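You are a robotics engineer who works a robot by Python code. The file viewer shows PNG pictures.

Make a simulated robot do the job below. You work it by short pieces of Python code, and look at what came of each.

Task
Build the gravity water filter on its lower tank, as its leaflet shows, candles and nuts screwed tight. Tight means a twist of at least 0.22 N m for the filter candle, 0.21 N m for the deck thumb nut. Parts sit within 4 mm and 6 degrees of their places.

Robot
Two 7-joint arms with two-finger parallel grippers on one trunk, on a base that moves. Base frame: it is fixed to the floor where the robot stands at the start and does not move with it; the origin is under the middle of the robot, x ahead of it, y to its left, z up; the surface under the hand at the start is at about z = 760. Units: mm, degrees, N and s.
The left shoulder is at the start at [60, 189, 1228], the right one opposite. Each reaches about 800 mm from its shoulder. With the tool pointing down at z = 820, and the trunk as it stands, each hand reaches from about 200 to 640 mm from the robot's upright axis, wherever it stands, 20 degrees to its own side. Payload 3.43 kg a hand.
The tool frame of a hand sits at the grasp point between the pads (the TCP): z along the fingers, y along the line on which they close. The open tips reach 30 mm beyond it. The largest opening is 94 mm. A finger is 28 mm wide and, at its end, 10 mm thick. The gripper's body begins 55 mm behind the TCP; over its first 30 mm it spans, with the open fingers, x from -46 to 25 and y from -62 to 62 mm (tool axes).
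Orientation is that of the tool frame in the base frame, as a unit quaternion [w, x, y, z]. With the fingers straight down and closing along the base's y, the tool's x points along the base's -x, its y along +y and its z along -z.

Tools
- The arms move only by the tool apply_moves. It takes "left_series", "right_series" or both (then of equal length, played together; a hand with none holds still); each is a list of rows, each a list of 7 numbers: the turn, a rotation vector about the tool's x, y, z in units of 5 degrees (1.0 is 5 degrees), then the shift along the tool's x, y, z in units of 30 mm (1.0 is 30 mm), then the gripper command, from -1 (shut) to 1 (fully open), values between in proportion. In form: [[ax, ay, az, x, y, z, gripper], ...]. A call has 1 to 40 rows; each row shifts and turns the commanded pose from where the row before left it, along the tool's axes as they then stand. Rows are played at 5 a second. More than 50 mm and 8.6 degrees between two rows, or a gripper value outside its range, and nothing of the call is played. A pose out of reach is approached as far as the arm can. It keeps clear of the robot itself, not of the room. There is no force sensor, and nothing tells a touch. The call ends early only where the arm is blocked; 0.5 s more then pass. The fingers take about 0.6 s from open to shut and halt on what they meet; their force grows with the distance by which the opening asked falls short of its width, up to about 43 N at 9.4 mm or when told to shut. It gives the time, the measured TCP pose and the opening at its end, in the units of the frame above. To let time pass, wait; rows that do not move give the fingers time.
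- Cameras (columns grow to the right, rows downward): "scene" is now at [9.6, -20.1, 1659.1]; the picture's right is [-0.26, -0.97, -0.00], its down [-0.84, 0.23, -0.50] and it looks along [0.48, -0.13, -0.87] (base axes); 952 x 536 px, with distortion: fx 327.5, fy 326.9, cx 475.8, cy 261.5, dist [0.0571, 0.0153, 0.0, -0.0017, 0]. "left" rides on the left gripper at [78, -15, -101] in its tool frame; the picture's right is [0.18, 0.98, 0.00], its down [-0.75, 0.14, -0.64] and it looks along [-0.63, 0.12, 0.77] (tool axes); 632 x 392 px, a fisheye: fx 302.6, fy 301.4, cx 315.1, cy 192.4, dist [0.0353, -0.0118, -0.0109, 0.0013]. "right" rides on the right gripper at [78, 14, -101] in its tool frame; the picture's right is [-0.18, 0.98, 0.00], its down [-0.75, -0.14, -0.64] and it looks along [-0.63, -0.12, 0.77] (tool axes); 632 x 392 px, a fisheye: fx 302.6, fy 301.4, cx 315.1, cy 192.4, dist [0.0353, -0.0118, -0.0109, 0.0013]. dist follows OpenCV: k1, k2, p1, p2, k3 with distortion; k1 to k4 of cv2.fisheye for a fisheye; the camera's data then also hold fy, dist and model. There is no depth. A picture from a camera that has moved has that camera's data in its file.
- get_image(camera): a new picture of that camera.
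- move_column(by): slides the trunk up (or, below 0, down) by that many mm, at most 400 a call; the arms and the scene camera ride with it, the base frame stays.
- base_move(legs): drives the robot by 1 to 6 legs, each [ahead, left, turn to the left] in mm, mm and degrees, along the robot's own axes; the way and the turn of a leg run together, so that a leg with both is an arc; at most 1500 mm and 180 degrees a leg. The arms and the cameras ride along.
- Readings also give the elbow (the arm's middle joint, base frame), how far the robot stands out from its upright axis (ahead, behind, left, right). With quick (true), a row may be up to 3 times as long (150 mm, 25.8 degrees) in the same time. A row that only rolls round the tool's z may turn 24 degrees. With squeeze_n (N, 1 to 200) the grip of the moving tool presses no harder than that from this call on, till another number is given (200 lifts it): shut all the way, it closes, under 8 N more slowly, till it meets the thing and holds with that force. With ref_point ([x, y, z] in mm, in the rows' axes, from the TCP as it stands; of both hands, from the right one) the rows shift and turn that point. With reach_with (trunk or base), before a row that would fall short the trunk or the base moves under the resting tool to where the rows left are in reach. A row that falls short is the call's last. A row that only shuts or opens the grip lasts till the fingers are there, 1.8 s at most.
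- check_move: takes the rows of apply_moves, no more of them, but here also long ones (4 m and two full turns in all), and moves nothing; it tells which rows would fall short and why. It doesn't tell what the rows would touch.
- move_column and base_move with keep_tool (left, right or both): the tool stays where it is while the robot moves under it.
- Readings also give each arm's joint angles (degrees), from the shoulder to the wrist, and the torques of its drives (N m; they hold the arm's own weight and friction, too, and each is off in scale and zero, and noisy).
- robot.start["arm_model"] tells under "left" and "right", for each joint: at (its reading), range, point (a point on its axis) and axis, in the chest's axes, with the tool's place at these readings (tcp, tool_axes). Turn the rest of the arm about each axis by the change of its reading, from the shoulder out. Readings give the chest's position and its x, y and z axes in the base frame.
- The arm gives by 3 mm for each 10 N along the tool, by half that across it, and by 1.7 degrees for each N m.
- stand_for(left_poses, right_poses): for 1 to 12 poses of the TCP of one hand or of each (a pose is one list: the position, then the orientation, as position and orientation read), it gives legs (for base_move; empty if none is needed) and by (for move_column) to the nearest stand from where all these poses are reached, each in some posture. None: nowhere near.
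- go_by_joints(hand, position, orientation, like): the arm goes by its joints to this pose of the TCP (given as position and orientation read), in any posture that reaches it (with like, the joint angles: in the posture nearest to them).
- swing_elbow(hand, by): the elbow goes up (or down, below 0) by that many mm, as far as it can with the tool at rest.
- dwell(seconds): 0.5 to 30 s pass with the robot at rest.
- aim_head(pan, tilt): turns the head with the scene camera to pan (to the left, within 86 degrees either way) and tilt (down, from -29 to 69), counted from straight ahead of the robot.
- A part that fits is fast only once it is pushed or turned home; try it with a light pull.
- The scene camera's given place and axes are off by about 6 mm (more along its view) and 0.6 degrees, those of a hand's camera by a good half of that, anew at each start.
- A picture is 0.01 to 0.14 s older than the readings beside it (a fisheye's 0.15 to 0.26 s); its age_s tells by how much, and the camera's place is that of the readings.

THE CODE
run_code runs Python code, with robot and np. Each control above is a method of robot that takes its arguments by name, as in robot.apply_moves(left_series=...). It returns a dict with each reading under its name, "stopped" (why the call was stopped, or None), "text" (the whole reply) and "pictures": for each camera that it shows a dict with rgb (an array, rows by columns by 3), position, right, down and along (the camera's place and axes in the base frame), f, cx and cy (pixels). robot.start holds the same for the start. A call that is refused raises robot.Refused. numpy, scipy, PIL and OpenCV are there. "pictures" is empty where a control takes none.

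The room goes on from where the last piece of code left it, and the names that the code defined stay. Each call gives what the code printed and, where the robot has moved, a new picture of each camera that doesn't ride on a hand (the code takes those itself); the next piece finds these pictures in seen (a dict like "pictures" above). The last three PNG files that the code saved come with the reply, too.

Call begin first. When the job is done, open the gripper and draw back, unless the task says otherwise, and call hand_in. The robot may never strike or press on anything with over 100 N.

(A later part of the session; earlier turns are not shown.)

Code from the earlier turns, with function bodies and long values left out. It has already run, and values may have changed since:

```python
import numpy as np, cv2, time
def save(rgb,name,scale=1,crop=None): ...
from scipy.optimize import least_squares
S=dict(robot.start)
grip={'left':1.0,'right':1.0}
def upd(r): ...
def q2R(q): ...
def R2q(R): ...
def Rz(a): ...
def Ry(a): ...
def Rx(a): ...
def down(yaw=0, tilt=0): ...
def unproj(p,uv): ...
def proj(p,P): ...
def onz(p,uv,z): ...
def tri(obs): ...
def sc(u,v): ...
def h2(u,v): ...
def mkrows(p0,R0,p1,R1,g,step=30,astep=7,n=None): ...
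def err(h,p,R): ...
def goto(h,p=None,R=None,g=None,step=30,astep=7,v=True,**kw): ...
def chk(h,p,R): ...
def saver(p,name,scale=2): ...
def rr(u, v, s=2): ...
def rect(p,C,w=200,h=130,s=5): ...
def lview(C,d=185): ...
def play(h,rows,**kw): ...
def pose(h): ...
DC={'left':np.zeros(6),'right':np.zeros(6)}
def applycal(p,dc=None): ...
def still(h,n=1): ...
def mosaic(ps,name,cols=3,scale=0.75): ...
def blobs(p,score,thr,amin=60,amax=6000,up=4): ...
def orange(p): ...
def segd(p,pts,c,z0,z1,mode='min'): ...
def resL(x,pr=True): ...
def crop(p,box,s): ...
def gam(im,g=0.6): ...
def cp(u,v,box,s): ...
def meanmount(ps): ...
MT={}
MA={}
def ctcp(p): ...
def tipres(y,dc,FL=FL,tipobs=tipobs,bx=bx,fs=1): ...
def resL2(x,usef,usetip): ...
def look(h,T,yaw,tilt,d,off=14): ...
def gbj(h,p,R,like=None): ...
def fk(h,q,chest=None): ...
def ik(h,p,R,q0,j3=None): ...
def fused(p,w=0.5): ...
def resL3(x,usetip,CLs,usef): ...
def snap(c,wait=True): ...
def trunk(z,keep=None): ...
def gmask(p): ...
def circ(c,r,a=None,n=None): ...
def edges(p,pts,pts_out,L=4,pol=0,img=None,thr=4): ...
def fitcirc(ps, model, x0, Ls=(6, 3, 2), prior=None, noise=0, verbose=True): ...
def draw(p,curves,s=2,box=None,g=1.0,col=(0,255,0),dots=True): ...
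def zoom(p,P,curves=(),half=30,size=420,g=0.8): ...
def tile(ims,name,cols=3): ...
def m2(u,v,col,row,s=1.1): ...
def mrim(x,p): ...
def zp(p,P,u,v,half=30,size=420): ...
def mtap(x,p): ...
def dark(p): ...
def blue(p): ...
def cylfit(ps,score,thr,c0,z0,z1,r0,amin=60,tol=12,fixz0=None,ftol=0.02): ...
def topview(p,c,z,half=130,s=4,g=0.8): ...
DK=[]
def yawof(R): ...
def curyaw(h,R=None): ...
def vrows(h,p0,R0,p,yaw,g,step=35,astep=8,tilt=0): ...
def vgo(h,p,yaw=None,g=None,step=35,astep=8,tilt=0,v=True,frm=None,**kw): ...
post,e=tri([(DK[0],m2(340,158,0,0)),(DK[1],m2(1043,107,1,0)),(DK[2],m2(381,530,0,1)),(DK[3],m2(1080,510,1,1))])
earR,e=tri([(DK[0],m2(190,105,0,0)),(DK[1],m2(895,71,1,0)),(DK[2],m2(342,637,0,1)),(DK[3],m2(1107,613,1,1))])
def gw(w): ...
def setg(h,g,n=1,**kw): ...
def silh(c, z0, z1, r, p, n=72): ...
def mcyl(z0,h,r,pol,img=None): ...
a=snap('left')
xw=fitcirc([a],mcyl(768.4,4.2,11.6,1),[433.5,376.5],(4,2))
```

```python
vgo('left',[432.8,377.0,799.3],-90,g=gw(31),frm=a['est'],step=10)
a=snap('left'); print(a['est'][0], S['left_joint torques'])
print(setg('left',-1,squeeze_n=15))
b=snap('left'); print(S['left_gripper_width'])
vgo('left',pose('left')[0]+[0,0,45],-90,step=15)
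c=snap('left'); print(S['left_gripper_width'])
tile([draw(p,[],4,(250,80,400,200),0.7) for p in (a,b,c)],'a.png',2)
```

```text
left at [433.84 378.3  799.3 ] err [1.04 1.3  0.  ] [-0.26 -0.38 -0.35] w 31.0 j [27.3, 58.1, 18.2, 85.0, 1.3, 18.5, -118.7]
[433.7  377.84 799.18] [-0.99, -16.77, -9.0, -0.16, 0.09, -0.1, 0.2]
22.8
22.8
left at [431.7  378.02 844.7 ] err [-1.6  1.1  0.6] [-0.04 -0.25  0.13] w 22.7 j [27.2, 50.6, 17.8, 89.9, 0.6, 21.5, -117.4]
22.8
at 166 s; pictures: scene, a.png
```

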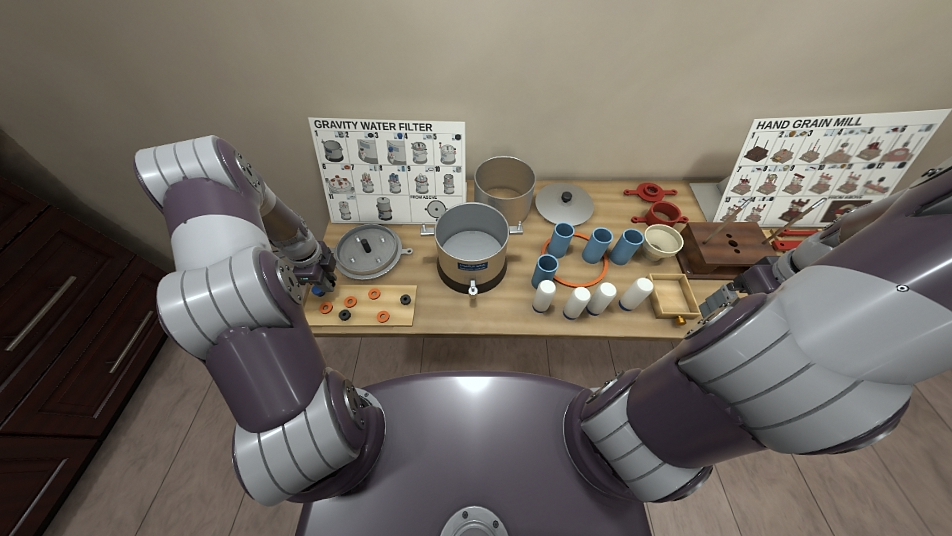

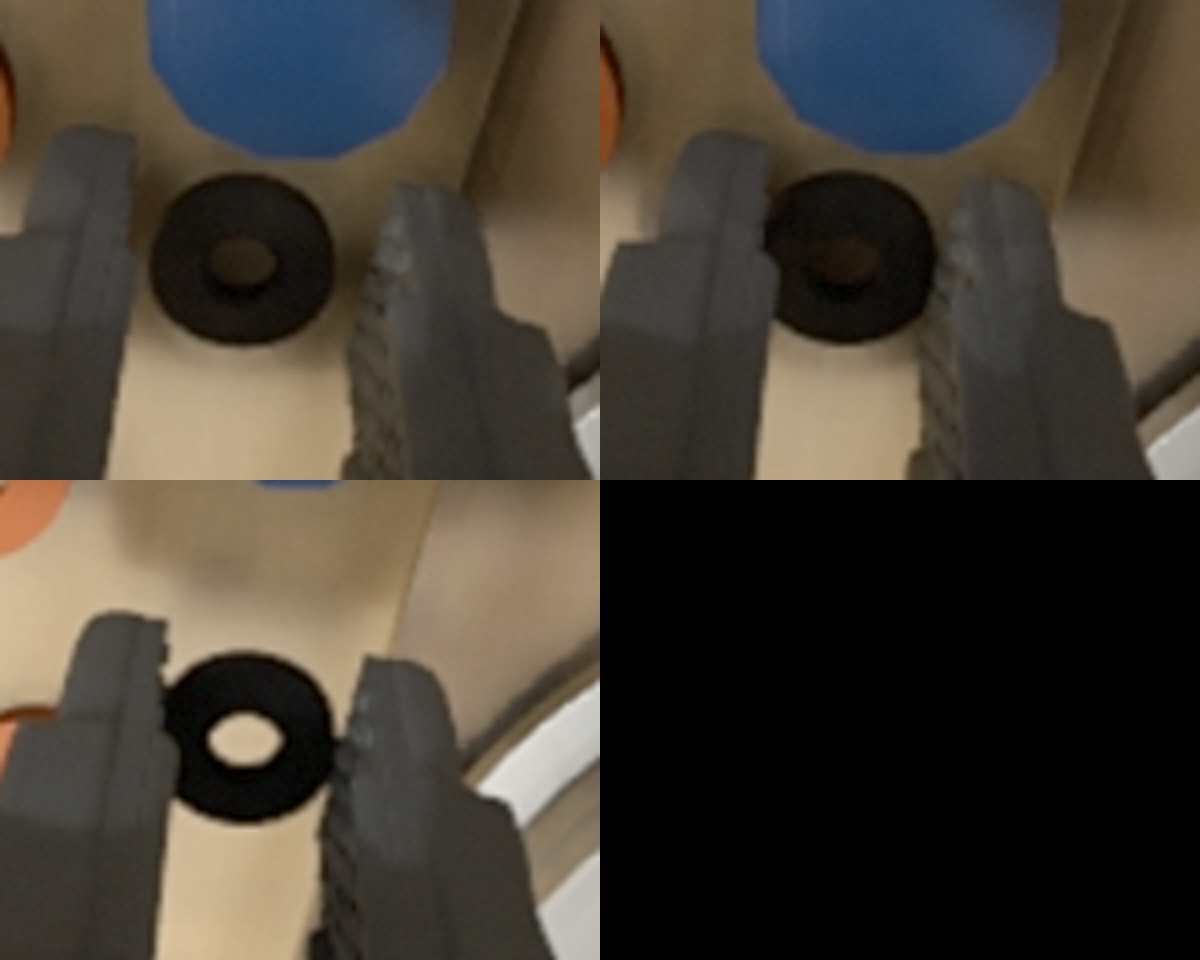

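```python
def nomask(p):
    q=dict(p); q['mask']=np.zeros(p['rgb'].shape[:2],np.uint8); return q
def intool(p,X): P,R=p['est']; return R.T@(np.array(X)-P)
P=c['est'][0]
xh=fitcirc([c],mcyl(0,4.0,11.5,1),[P[0],P[1],P[2]-30.5],(3,2)); print(intool(c,xh))
xh=fitcirc([c],mcyl(P[2]-30.5,4.0,11.5,1),[P[0],P[1]],(3,2)); print(intool(c,np.r_[xh,P[2]-30.5]))
vgo('left',[400,200,900],-40)
vgo('left',[395,40,915],0)
vgo('left',[404.3,2.5,895],0,step=20)
a=snap('left'); print(a['est'][0])
save(draw(a,[circ([404.3,2.5,832],11.5),circ([404.3,2.5,849.5],3.5)],6,(220,40,420,200),0.8),'a.png')
```

```text
fit [431.12 378.11 815.58] n 43 med px 0.16 inl 0.98
[ 1.18 -0.43 28.87]
fit [431.33 377.19] n 45 med px 0.25 inl 0.98
[ 0.26 -0.24 30.5 ]
left at [400.71 197.84 898.6 ] err [ 0.71 -2.16 -1.4 ] [ 0.58  0.02 -0.18] w 22.7 j [1.5, 32.3, 23.6, 109.2, -1.6, 14.8, -40.0]
left at [396.67  41.51 916.  ] err [1.67 1.51 1.  ] [-0.36  0.05  0.27] w 22.8 j [-23.3, 32.7, 20.9, 105.1, 0.8, 21.1, 23.0]
left at [403.59   1.43 895.4 ] err [-0.71 -1.07  0.4 ] [-0.04  0.23 -0.32] w 22.8 j [-28.2, 39.0, 20.0, 98.5, 0.4, 22.6, 27.7]
[403.72   1.64 895.44]
at 171 s; pictures: scene, a.png
```

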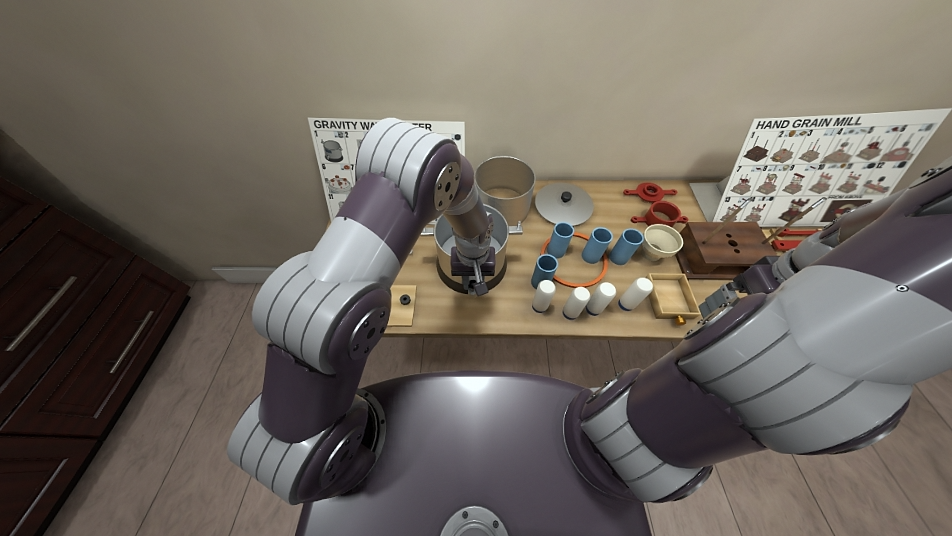

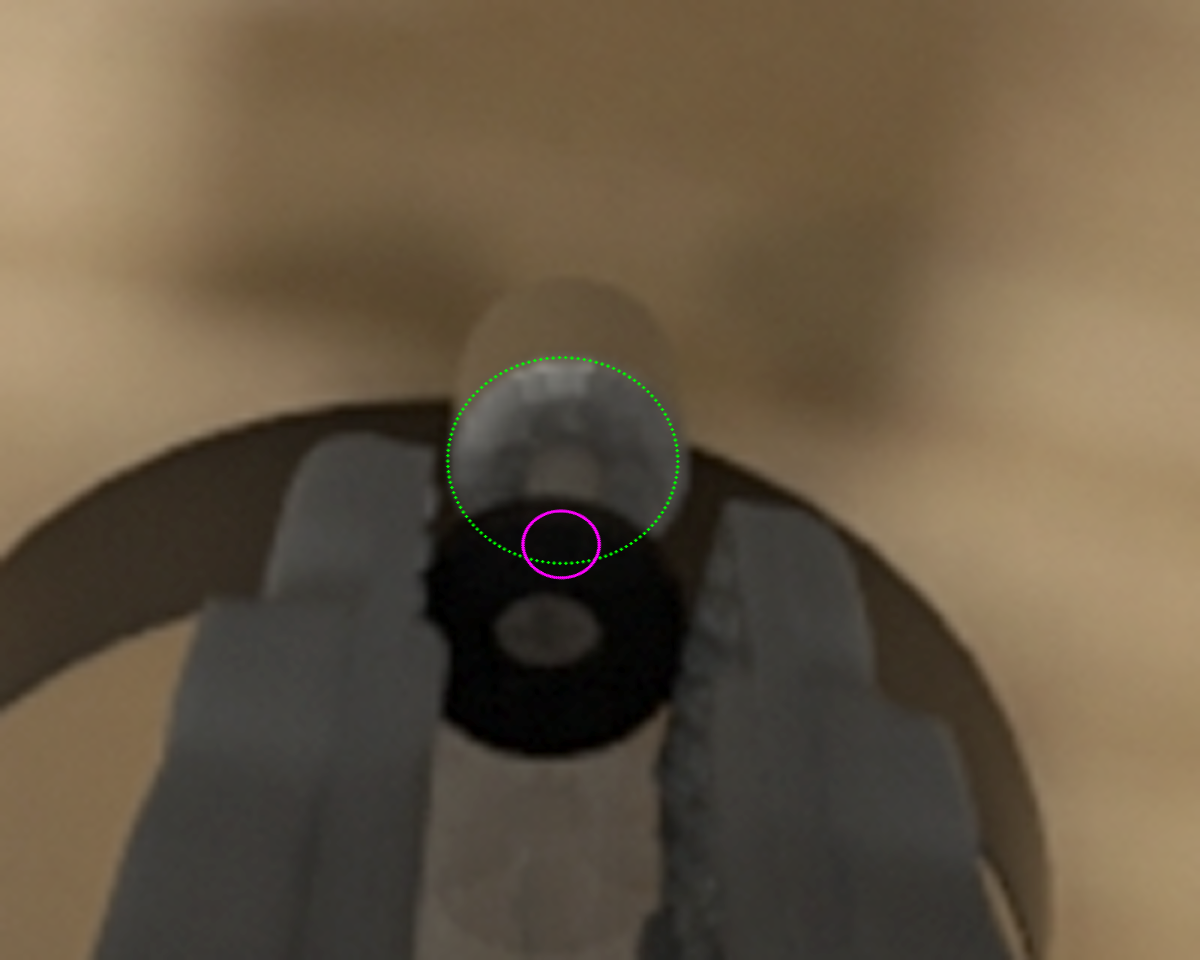

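```python
CR=[]
def lookv(h,T,yaw,tilt,d,off=14):
    p,R=look(h,T,yaw,tilt,d,off); vgo(h,p,yaw,tilt=tilt); return snap(h)
T=[510,-320,860]
vgo('right',[400,-380,1020],0)
try:
  for yaw,tilt,d in [(0,0,230),(0,18,220),(0,-3,260),(50,0,230),(90,0,220),(90,-15,230),(120,0,230),(90,15,240),(-45,0,230),(-90,0,220),(-90,-15,230),(-90,15,230),(-30,15,260)]:
    CR.append(lookv('right',T,yaw,tilt,d))
except Exception as e: print(e)
mosaic(CR,'a.png',3,0.75)
```

```text
right at [ 398.43 -381.35 1021.2 ] err [-1.57 -1.35  1.2 ] [ 0.09  0.13 -0.2 ] w 94.2 j [29.3, 25.1, 11.0, 104.5, 0.0, 39.5, -29.3]
right at [ 532.24 -331.48  982.4 ] err [-0.12  2.52  0.23] [0.09 0.13 0.27] w 94.2 j [16.6, 47.1, 5.6, 77.9, 0.1, 49.3, -17.1]
right at [ 499.82 -336.32  974.9 ] err [ 1.01 -2.32  0.28] [-0.11 -0.04 -0.36] w 94.2 j [20.8, 31.3, 17.0, 98.2, 20.8, 17.6, -39.7]
right at [ 531.8  -331.43 1008.4 ] err [-1.2   2.57 -1.88] [-0.24 -1.06  0.14] w 94.2 j [16.3, 46.3, 3.2, 77.0, -0.9, 55.1, -16.1]
right at [ 533.92 -313.8   983.2 ] err [-1.18 -1.93  1.03] [ 0.01 -0.41 -0.04] w 94.2 j [14.4, 46.1, 6.1, 79.0, 0.0, 48.4, -64.6]
right at [ 524.96 -293.25  970.7 ] err [ 0.96  1.97 -1.77] [-0.03  0.16  0.38] w 94.2 j [12.3, 44.4, 8.4, 82.0, -0.3, 45.3, -102.6]
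right at [ 523.75 -266.94  973.6 ] err [-0.25 -0.15  1.38] [-0.01 -0.13  0.06] w 94.2 j [2.8, 42.1, 10.5, 84.7, -21.9, 43.7, -76.9]
right at [ 510.89 -294.26  981.9 ] err [-0.06 -0.62 -0.27] [-0.1   0.4   0.08] w 94.2 j [12.8, 41.1, 8.7, 85.9, -0.2, 44.3, -132.9]
!!STOPPED None ['right hand out of reach, approached as far as the arm can: row 5 (row 5: joint 6 at its end (1 is at the shoulder); short by 8.0 mm and 6.0 degrees)']
right at [ 520.14 -327.02  989.3 ] err [-3.86  7.85 -3.24] [-2.34 -1.15  5.16] w 94.2 j [21.5, 47.8, 5.7, 77.4, 14.4, 54.6, -125.9]
move fell short
at 187 s; pictures: scene, a.png
```

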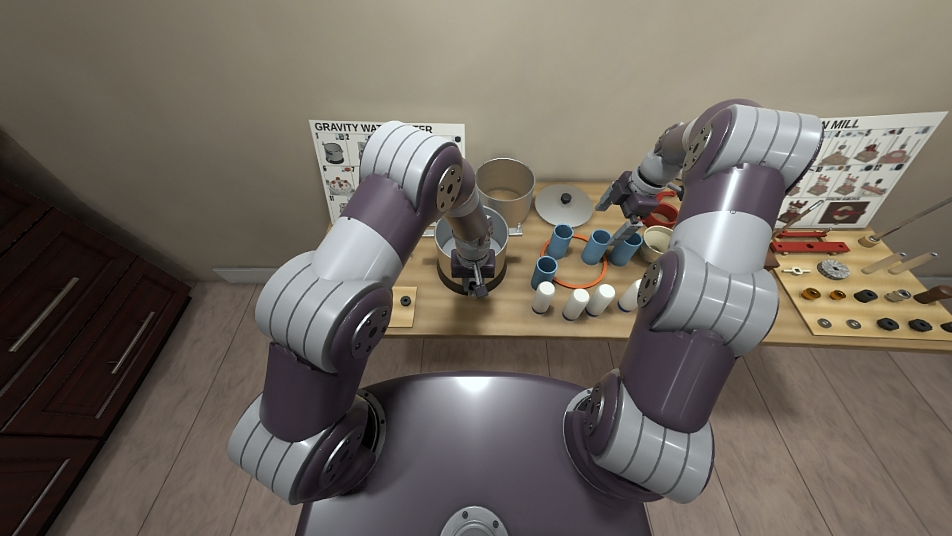

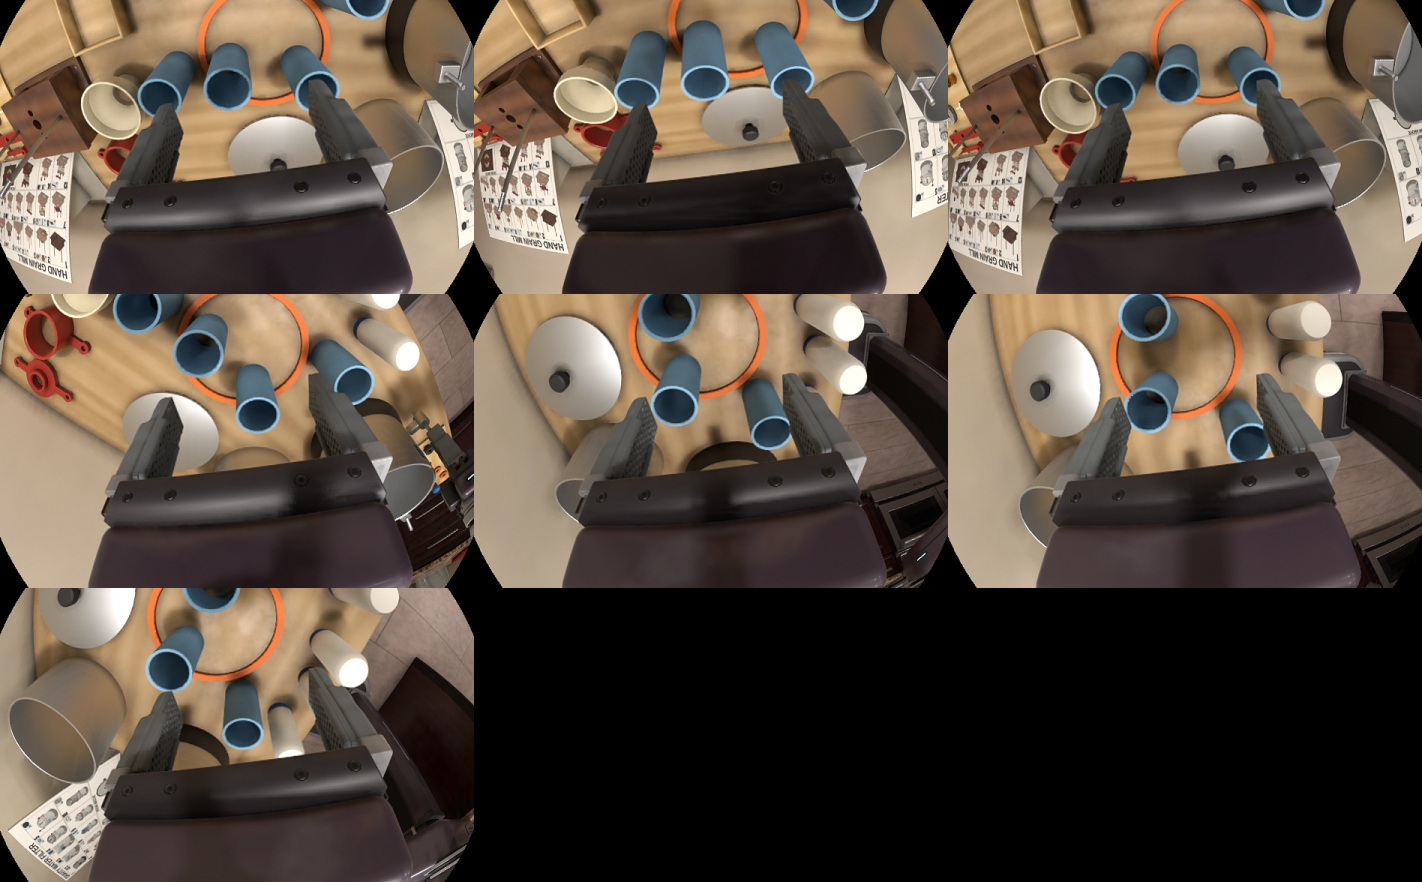

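```python
CR.append(snap('right'))
T=[470,-320,860]
for yaw,tilt,d in [(90,15,220),(20,0,200),(-45,0,220),(-90,0,220),(-90,-15,220),(-120,0,220),(-90,15,220),(-30,15,250),(0,0,240)]:
    try: CR.append(lookv('right',T,yaw,tilt,d))
    except Exception as e: print(e)
vgo('right',[640,-320,900],0,tilt=10) if False else None
vgo('right',[440,-330,960],0)
FR=[]
for g in [1,0.3,-0.4,-1]:
    setg('right',g); FR.append(snap('right')); print(S['right_gripper_width'])
setg('right',1)
bxR=(190,85,470,185)
save(gam(np.vstack([crop(p,bxR,5) for p in FR[:2]]),0.8),'a.png')
save(gam(np.vstack([crop(p,bxR,5) for p in FR[2:]]),0.8),'b.png')
mosaic(CR[7:],'c.png',3,0.75)
```

```text
right at [ 483.83 -325.64  975.6 ] err [-0.17 -0.46  0.55] [-0.05  0.04  0.05] w 94.2 j [23.8, 43.3, 9.5, 85.2, 18.1, 49.6, -126.6]
right at [ 503.75 -323.67  953.3 ] err [ 1.13 -0.64  0.24] [-0.11 -0.04 -0.38] w 94.2 j [16.6, 44.7, 10.0, 85.6, -0.1, 39.5, -36.3]
right at [ 476.14 -346.05  972.1 ] err [-1.48  1.37 -0.37] [ 0.02  0.11 -0.33] w 94.2 j [20.4, 39.2, 11.5, 89.9, -0.1, 39.4, 24.7]
right at [ 455.64 -345.67  973.1 ] err [-0.36 -0.89  0.63] [ 0.03 -0.16 -0.35] w 94.2 j [21.4, 35.3, 13.9, 94.5, 0.1, 36.0, 68.7]
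right at [ 454.86 -372.65  962.4 ] err [-1.14  0.4   0.18] [-0.21  0.38  0.35] w 94.2 j [30.6, 42.9, 11.1, 85.0, 16.3, 50.2, 47.4]
right at [ 445.98 -335.03  971.2 ] err [ 0.5  -0.57 -1.27] [ 0.15 -0.17 -0.1 ] w 94.2 j [20.6, 32.7, 14.3, 97.5, 0.3, 35.2, 99.1]
right at [ 456.24 -315.13  975.7 ] err [ 0.24 -0.31  0.65] [0.15 0.33 0.16] w 94.2 j [10.2, 31.0, 16.2, 98.7, -26.7, 34.5, 101.7]
right at [ 446.02 -323.12 1001.8 ] err [ 0.1  -0.86  0.52] [-0.37 -0.45  0.08] w 94.2 j [17.1, 24.0, 12.0, 113.4, -12.6, 15.8, 24.3]
right at [ 489.92 -332.84  990.7 ] err [-0.02  1.16 -1.17] [ 0.4  -0.28  0.27] w 94.2 j [18.5, 40.7, 3.9, 91.9, 0.7, 43.2, -19.4]
right at [ 440.38 -329.36  961.1 ] err [0.38 0.64 1.1 ] [-0.04  0.23  0.27] w 94.2 j [20.1, 35.9, 9.3, 102.5, -0.1, 32.3, -20.3]
94.2
61.0
28.3
0.1
at 213 s; pictures: scene, a.png, b.png, c.png
```

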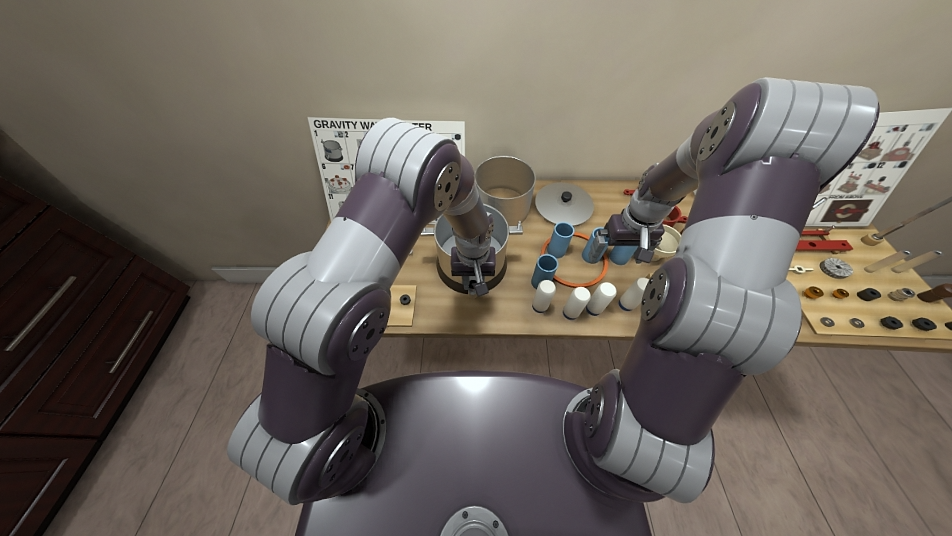

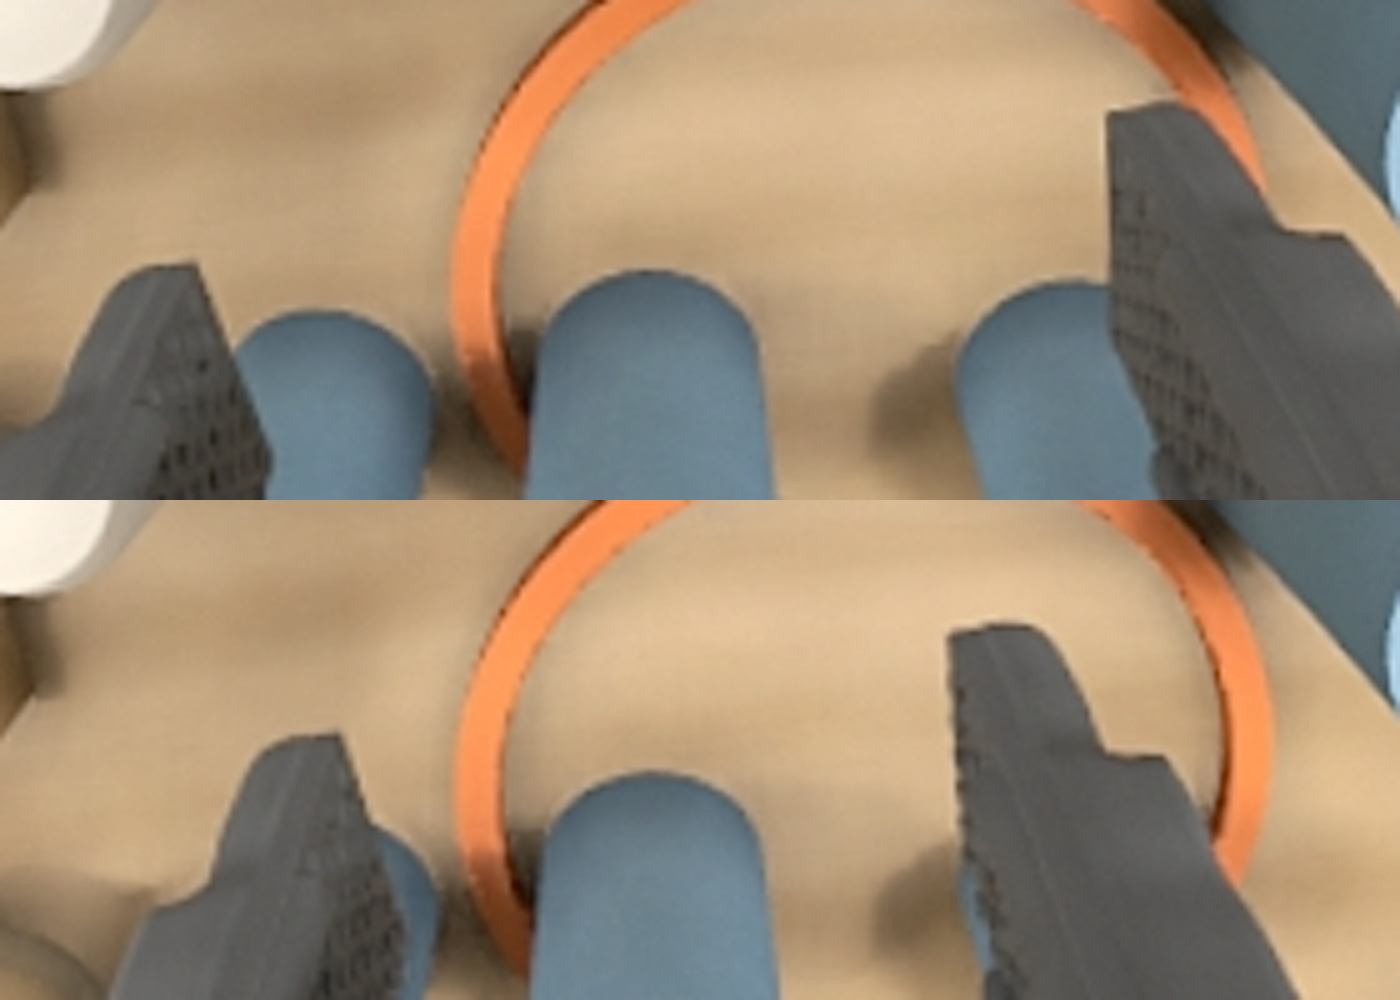

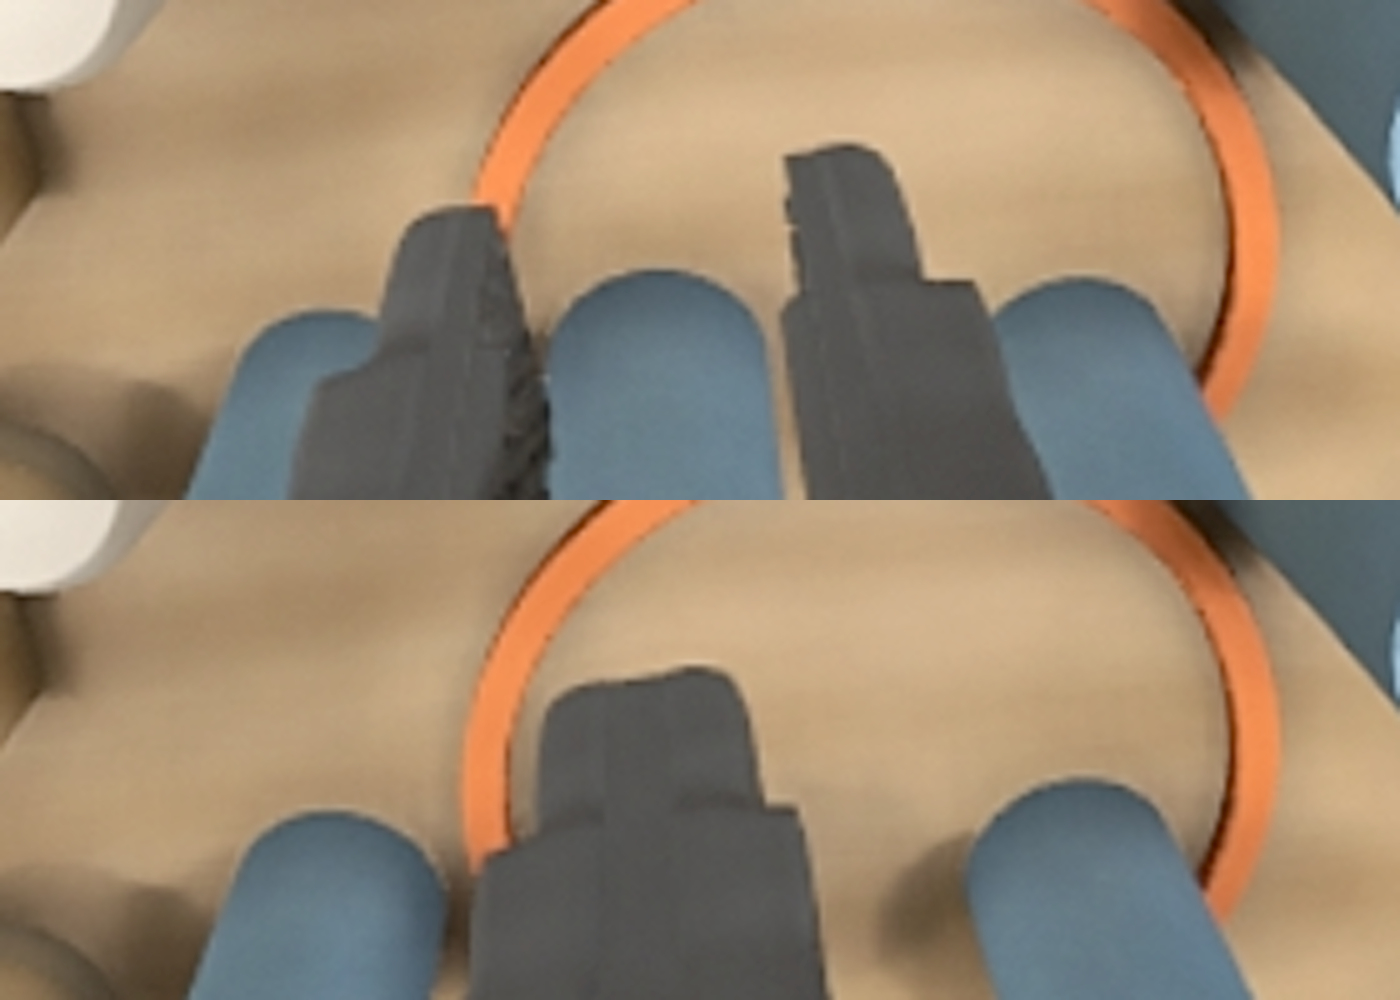

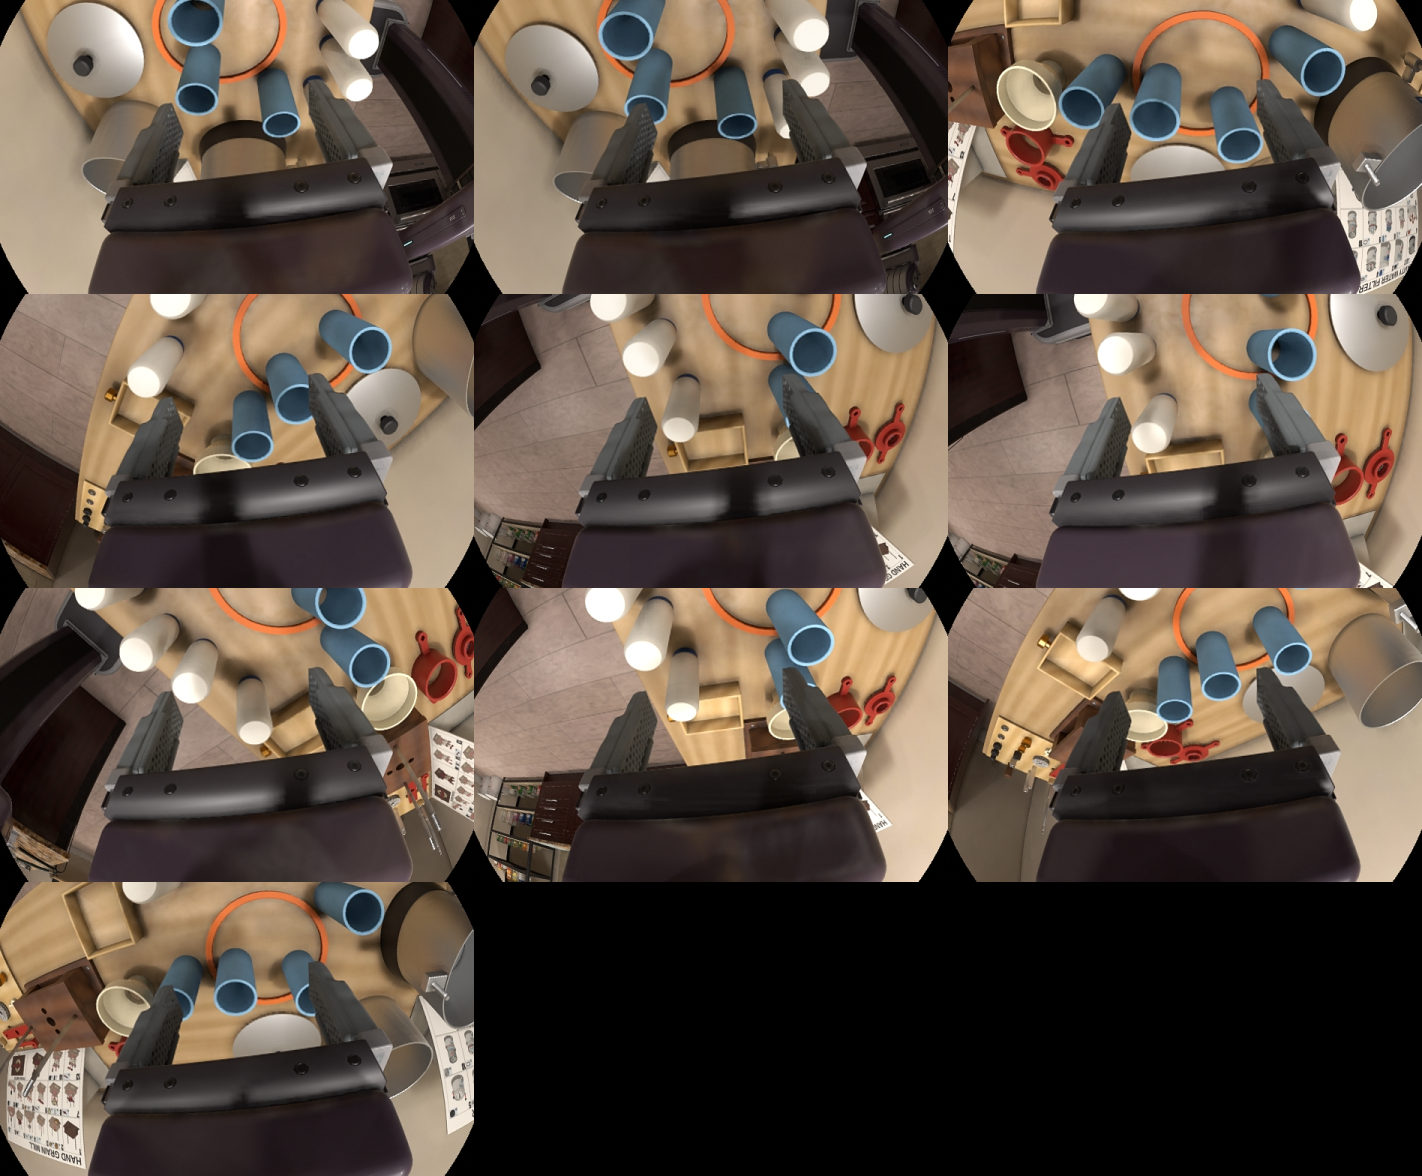

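```python
MT['right'],MA['right']=meanmount(CR+FR[:1]); print(MT['right'])
CR=[applycal(fused(p)) for p in CR]; FR=[applycal(fused(p)) for p in FR]
tipR=[(0,-1,(196,263)),(0,1,(1106,113)),(1,-1,(340,233)),(1,1,(946,135)),(2,-1,(496,206)),(2,1,(784,156)),(3,0,(636,179))]
s_=least_squares(lambda y:tipres(y,np.zeros(6),FR,tipR,bxR),[14,0,30]);print(s_.x)
def m3(u,v,col,row): return ((u-col*474+.5)/.75-.5,(v-row*294+.5)/.75-.5)
SLV=[]
for uv in [(1321,72),(1240,147),(1156,120),(1082,105)]:
    SLV.append(onz(CR[9],m3(*uv,2,0),865)[:2]); 
print(SLV, tri([(CR[9],m3(1240,147,2,0)),(CR[10],m3(369,350,0,1)),(CR[7],m3(197,99,0,0))]), onz(CR[9],m3(1202,73,2,0),765))
def mslv(x,p):
    o=[]
    for k in range(4):
        c=np.r_[x[2*k:2*k+2],x[8]]; a=np.linspace(0,2*np.pi,40,endpoint=False)
        o.append((circ(c,x[9],a),circ(c,x[9]+1,a),1))
    return o
xs=fitcirc(CR,mslv,np.r_[np.ravel(SLV),865,22],(10,6,3))
tile([draw(p,[m[0] for m in mslv(xs,p)],1.1) for p in (CR[0],CR[4],CR[9],CR[11])],'a.png',2)
```

```text
[  76.99   14.25 -101.28]
[11.05  2.95 33.8 ]
[array([ 471.59, -194.54]), array([ 577.59, -248.47]), array([ 556.56, -344.09]), array([ 548.72, -421.76])] (array([ 572.32, -252.91,  870.12]), [2.3809529281180772, 1.391550903647643, 2.814631173655429]) [ 538.13 -294.12  765.  ]
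fit [ 469.64 -195.99  572.55 -251.82  555.55 -346.84  551.9  -422.68  868.92   21.76] n 1585 med px 1.19 inl 0.33
at 213 s; pictures: a.png
```

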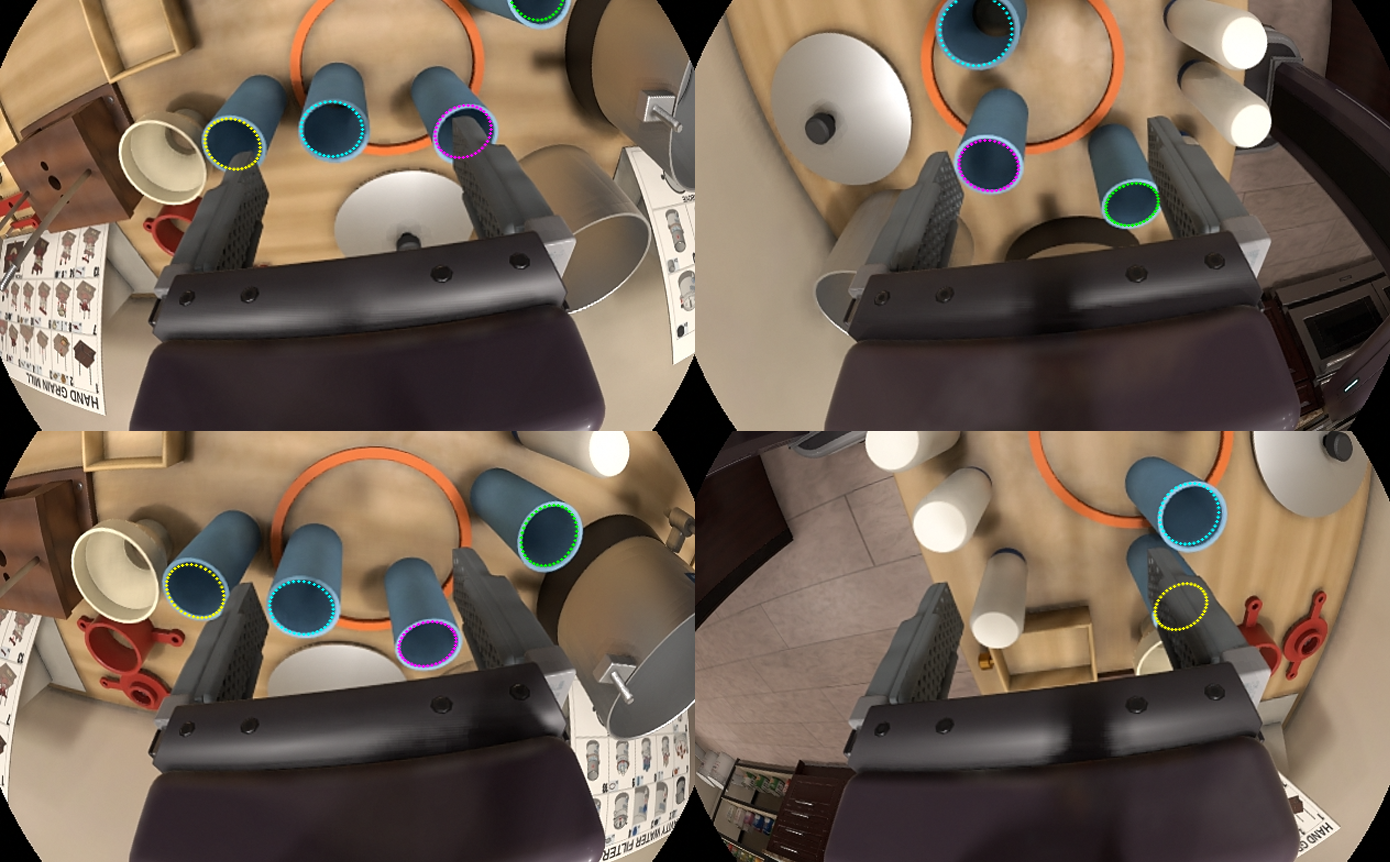

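```python
def mall(x):
    o=[];a=np.linspace(0,2*np.pi,40,endpoint=False)
    for k in range(4):
        c=np.r_[x[2*k:2*k+2],x[8]]
        o.append((circ(c,x[9],a),circ(c,x[9]+1,a),1))
    return o
y=np.r_[0,0,0,0,0,0,xs,14,0,30,np.zeros(3*len(CR))]
for L in (6,4,2.5,2):
    def views(y):
        ps=[]
        for p,n in zip(CR,y[19:].reshape(-1,3)):
            q=applycal(p,y[:6]); q['position']=q['position']+n; ps.append(q)
        return ps
    ps=views(y); E=[[edges(p,m[0],m[1],L,1,thr=10) for m in mall(y[6:16])] for p in ps]
    def f(y,usetip=True):
        o=[];M=mall(y[6:16])
        for p,Ei in zip(views(y),E):
            for m,(e,n,ok) in zip(M,Ei): o.append((((proj(p,m[0])-e)*n).sum(1))[ok]/0.5)
        o.append(y[:3]/3.5);o.append(y[3:6]/0.4);o.append(y[19:]/0.45)
        o.append(tipres(y[16:19],y[:6],FR,tipR,bxR)/0.5); o.append((y[16:19]-[14.2,0,30])/(np.array([.3,.1,.1]) if usetip else 100))
        return np.concatenate(o)
    sol=least_squares(f,y,loss='soft_l1'); y=sol.x; print(y[:19],np.median(np.abs(sol.fun))*.5,y[19:].reshape(-1,3).std(0))
s2=least_squares(f,y,loss='soft_l1',args=(False,)); print(s2.x[:19],s2.cost,sol.cost)
print(np.sqrt(np.diag(np.linalg.inv(sol.jac.T@sol.jac)))[:19])
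```

```text
[  -2.59    0.78   -4.55    0.01   -0.23   -0.    470.38 -191.79  577.9  -250.4   558.74 -349.98  554.02 -429.8   863.37   22.83   13.9     0.07   29.99] 0.15243914894275723 [0.4  0.5  0.36]
[  -2.55    0.72   -4.59   -0.01   -0.27    0.05  470.53 -191.75  578.02 -250.46  558.7  -350.09  553.91 -429.97  863.38   22.91   13.94    0.06   29.99] 0.1423143776786947 [0.42 0.5  0.32]
[  -2.55    0.72   -4.59   -0.01   -0.27    0.06  470.54 -191.76  578.02 -250.47  558.69 -350.09  553.9  -429.97  863.38   22.91   13.94    0.06   29.99] 0.1420044033323431 [0.42 0.5  0.32]
[  -2.55    0.72   -4.59   -0.01   -0.27    0.06  470.54 -191.76  578.02 -250.47  558.69 -350.09  553.9  -429.97  863.38   22.91   13.94    0.06   29.99] 0.14197356233319508 [0.42 0.5  0.32]
[  -2.42    1.75   -5.81   -0.     -0.26    0.01  470.41 -191.39  578.23 -250.17  558.93 -350.08  554.19 -430.19  864.35   22.97   13.97    0.31   28.24] 176.27734252581044 178.43213897327507
[0.26 0.34 0.51 0.04 0.1  0.1  0.34 0.51 0.42 0.37 0.33 0.26 0.41 0.48 0.7  0.09 0.29 0.11 0.1 ]
at 213 s; pictures: none, as the robot has not moved
```

```python
DC['right']=np.array([-2.53,0.85,-4.75,-0.01,-0.27,0.05])
CR=[applycal(p) for p in CR]
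for p in CR: p['est']=ctcp(p)
SLV=y[6:14].reshape(4,2).copy()
a=snap('left'); print(a['est'][0])
TAP=np.array([404.5,3.0])
def hold_to(a,held,target,yaw,**kw):
    # put the tool point `held` at target
    h=a['cam']; return vgo(h,np.array(target,float)-down(yaw)@np.array(held,float),yaw,frm=a['est'],**kw)
HW=np.array([0.4,-0.25,30.2])
hold_to(a,HW,[*TAP,853],0,step=10)
a=snap('left'); print(a['est'][0])
P,R=a['est']; hw=P+R@HW
save(draw(a,[circ([*TAP,832],11.5),circ([*TAP,849.5],3.5),circ(hw+[0,0,4],4.7),circ(hw+[0,0,4],11.5)],8,(250,80,390,200),0.6),'a.png')
save(draw(a,[],8,(250,80,390,200),0.6),'b.png')
```

```text
[403.5    1.5  895.14]
left at [405.55   4.43 883.2 ] err [0.65 1.18 0.  ] [-0.15  0.2   0.27] w 22.7 j [-27.9, 40.2, 21.0, 97.5, 0.4, 21.2, 27.9]
[404.76   4.07 883.42]
at 216 s; pictures: scene, a.png, b.png
```

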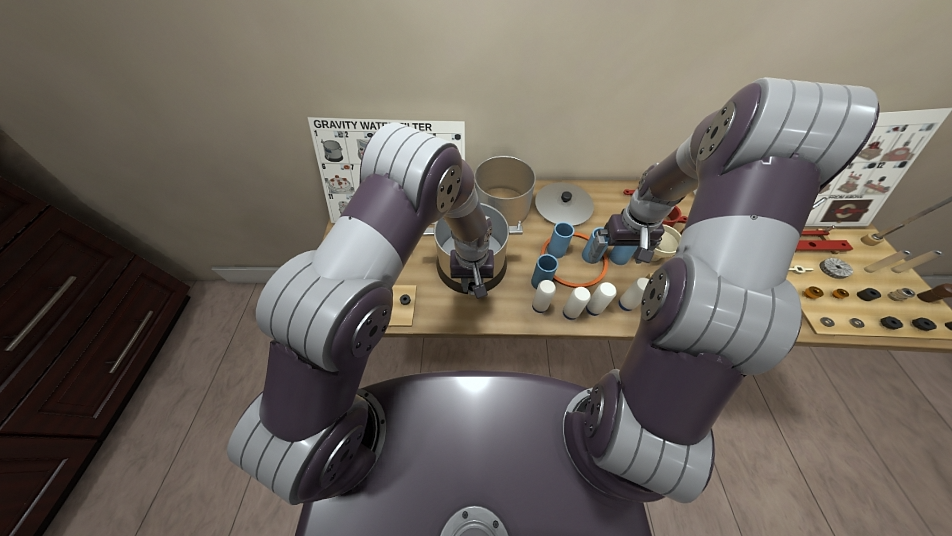

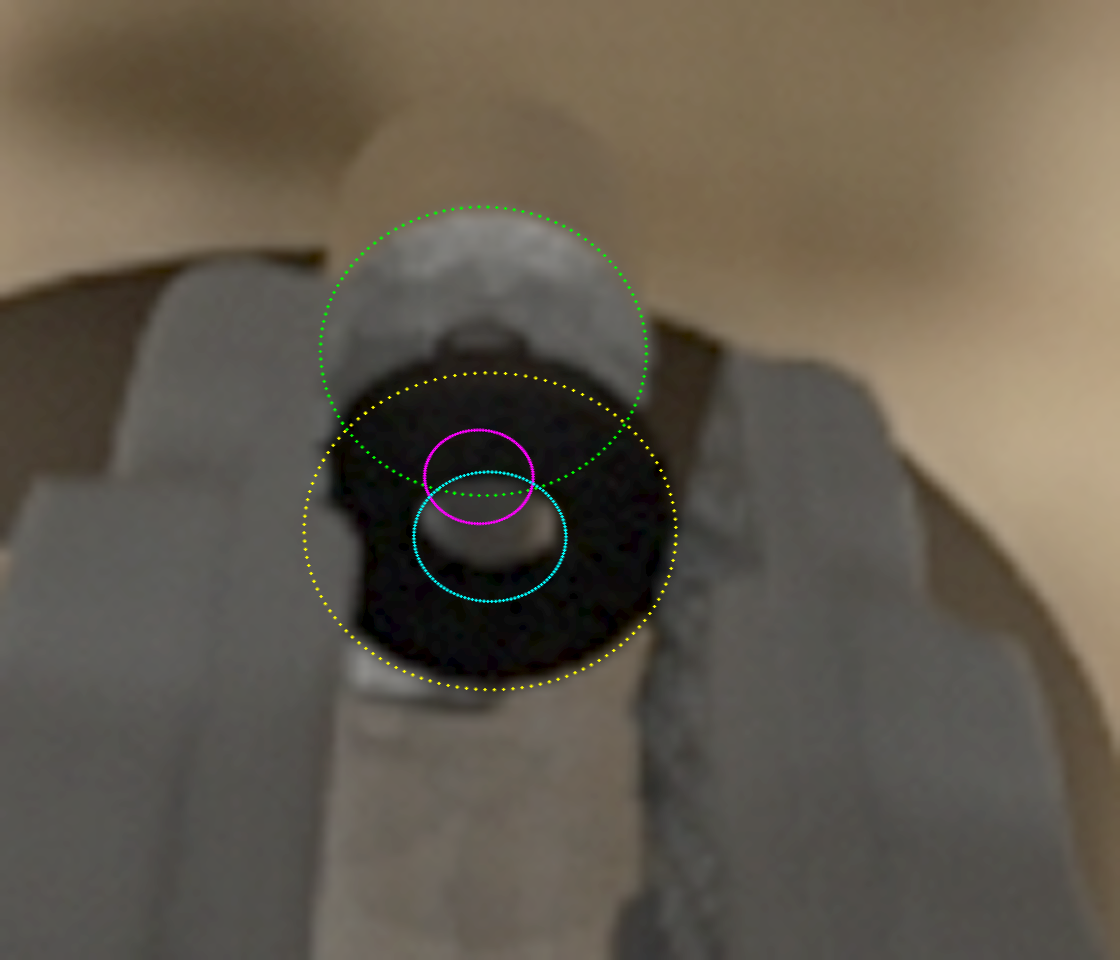

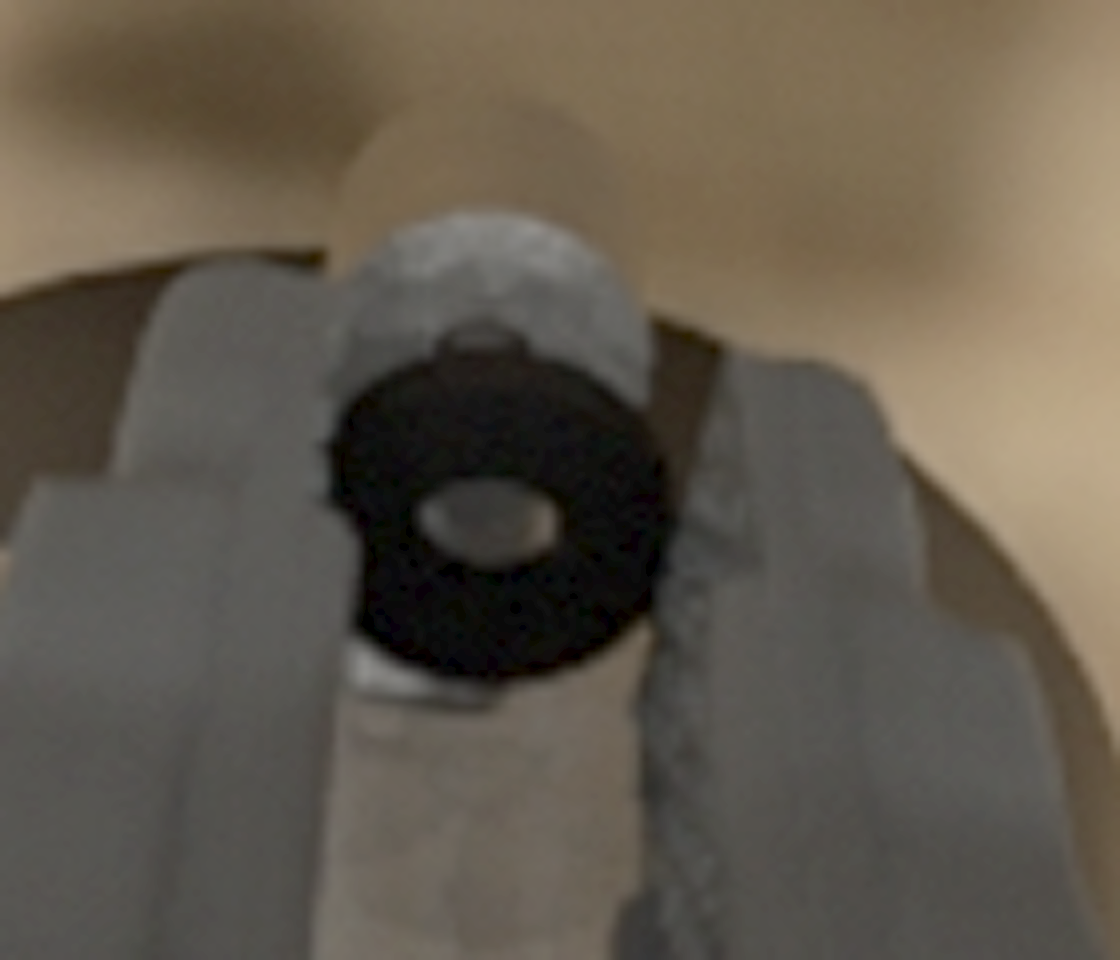

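```python
ims=[]
TAPa=np.array([404.8,3.4])
for z in (849.5,845):
    hold_to(a,HW,[*TAPa,z],0,step=3)
    a=snap('left'); print(a['est'][0]); P,R=a['est']; hw=P+R@HW
    ims.append(draw(a,[circ([*TAP,832],11.5)[::3],circ(hw+[0,0,4],11.5)[::3]],6,(260,90,370,200),0.6))
tile(ims,'a.png',2)
```

```text
left at [405.5    3.45 881.1 ] err [ 0.3 -0.2  1.4] [-0.11 -0.02  0.15] w 22.8 j [-28.1, 40.5, 21.1, 97.3, -0.1, 20.9, 28.5]
[405.3    3.85 881.47]
left at [405.59   3.48 878.1 ] err [ 0.39 -0.17  2.9 ] [ 0.    0.   -0.43] w 22.7 j [-28.0, 41.2, 21.0, 96.8, 0.2, 21.0, 27.7]
[404.73   2.88 878.37]
at 218 s; pictures: scene, a.png
```

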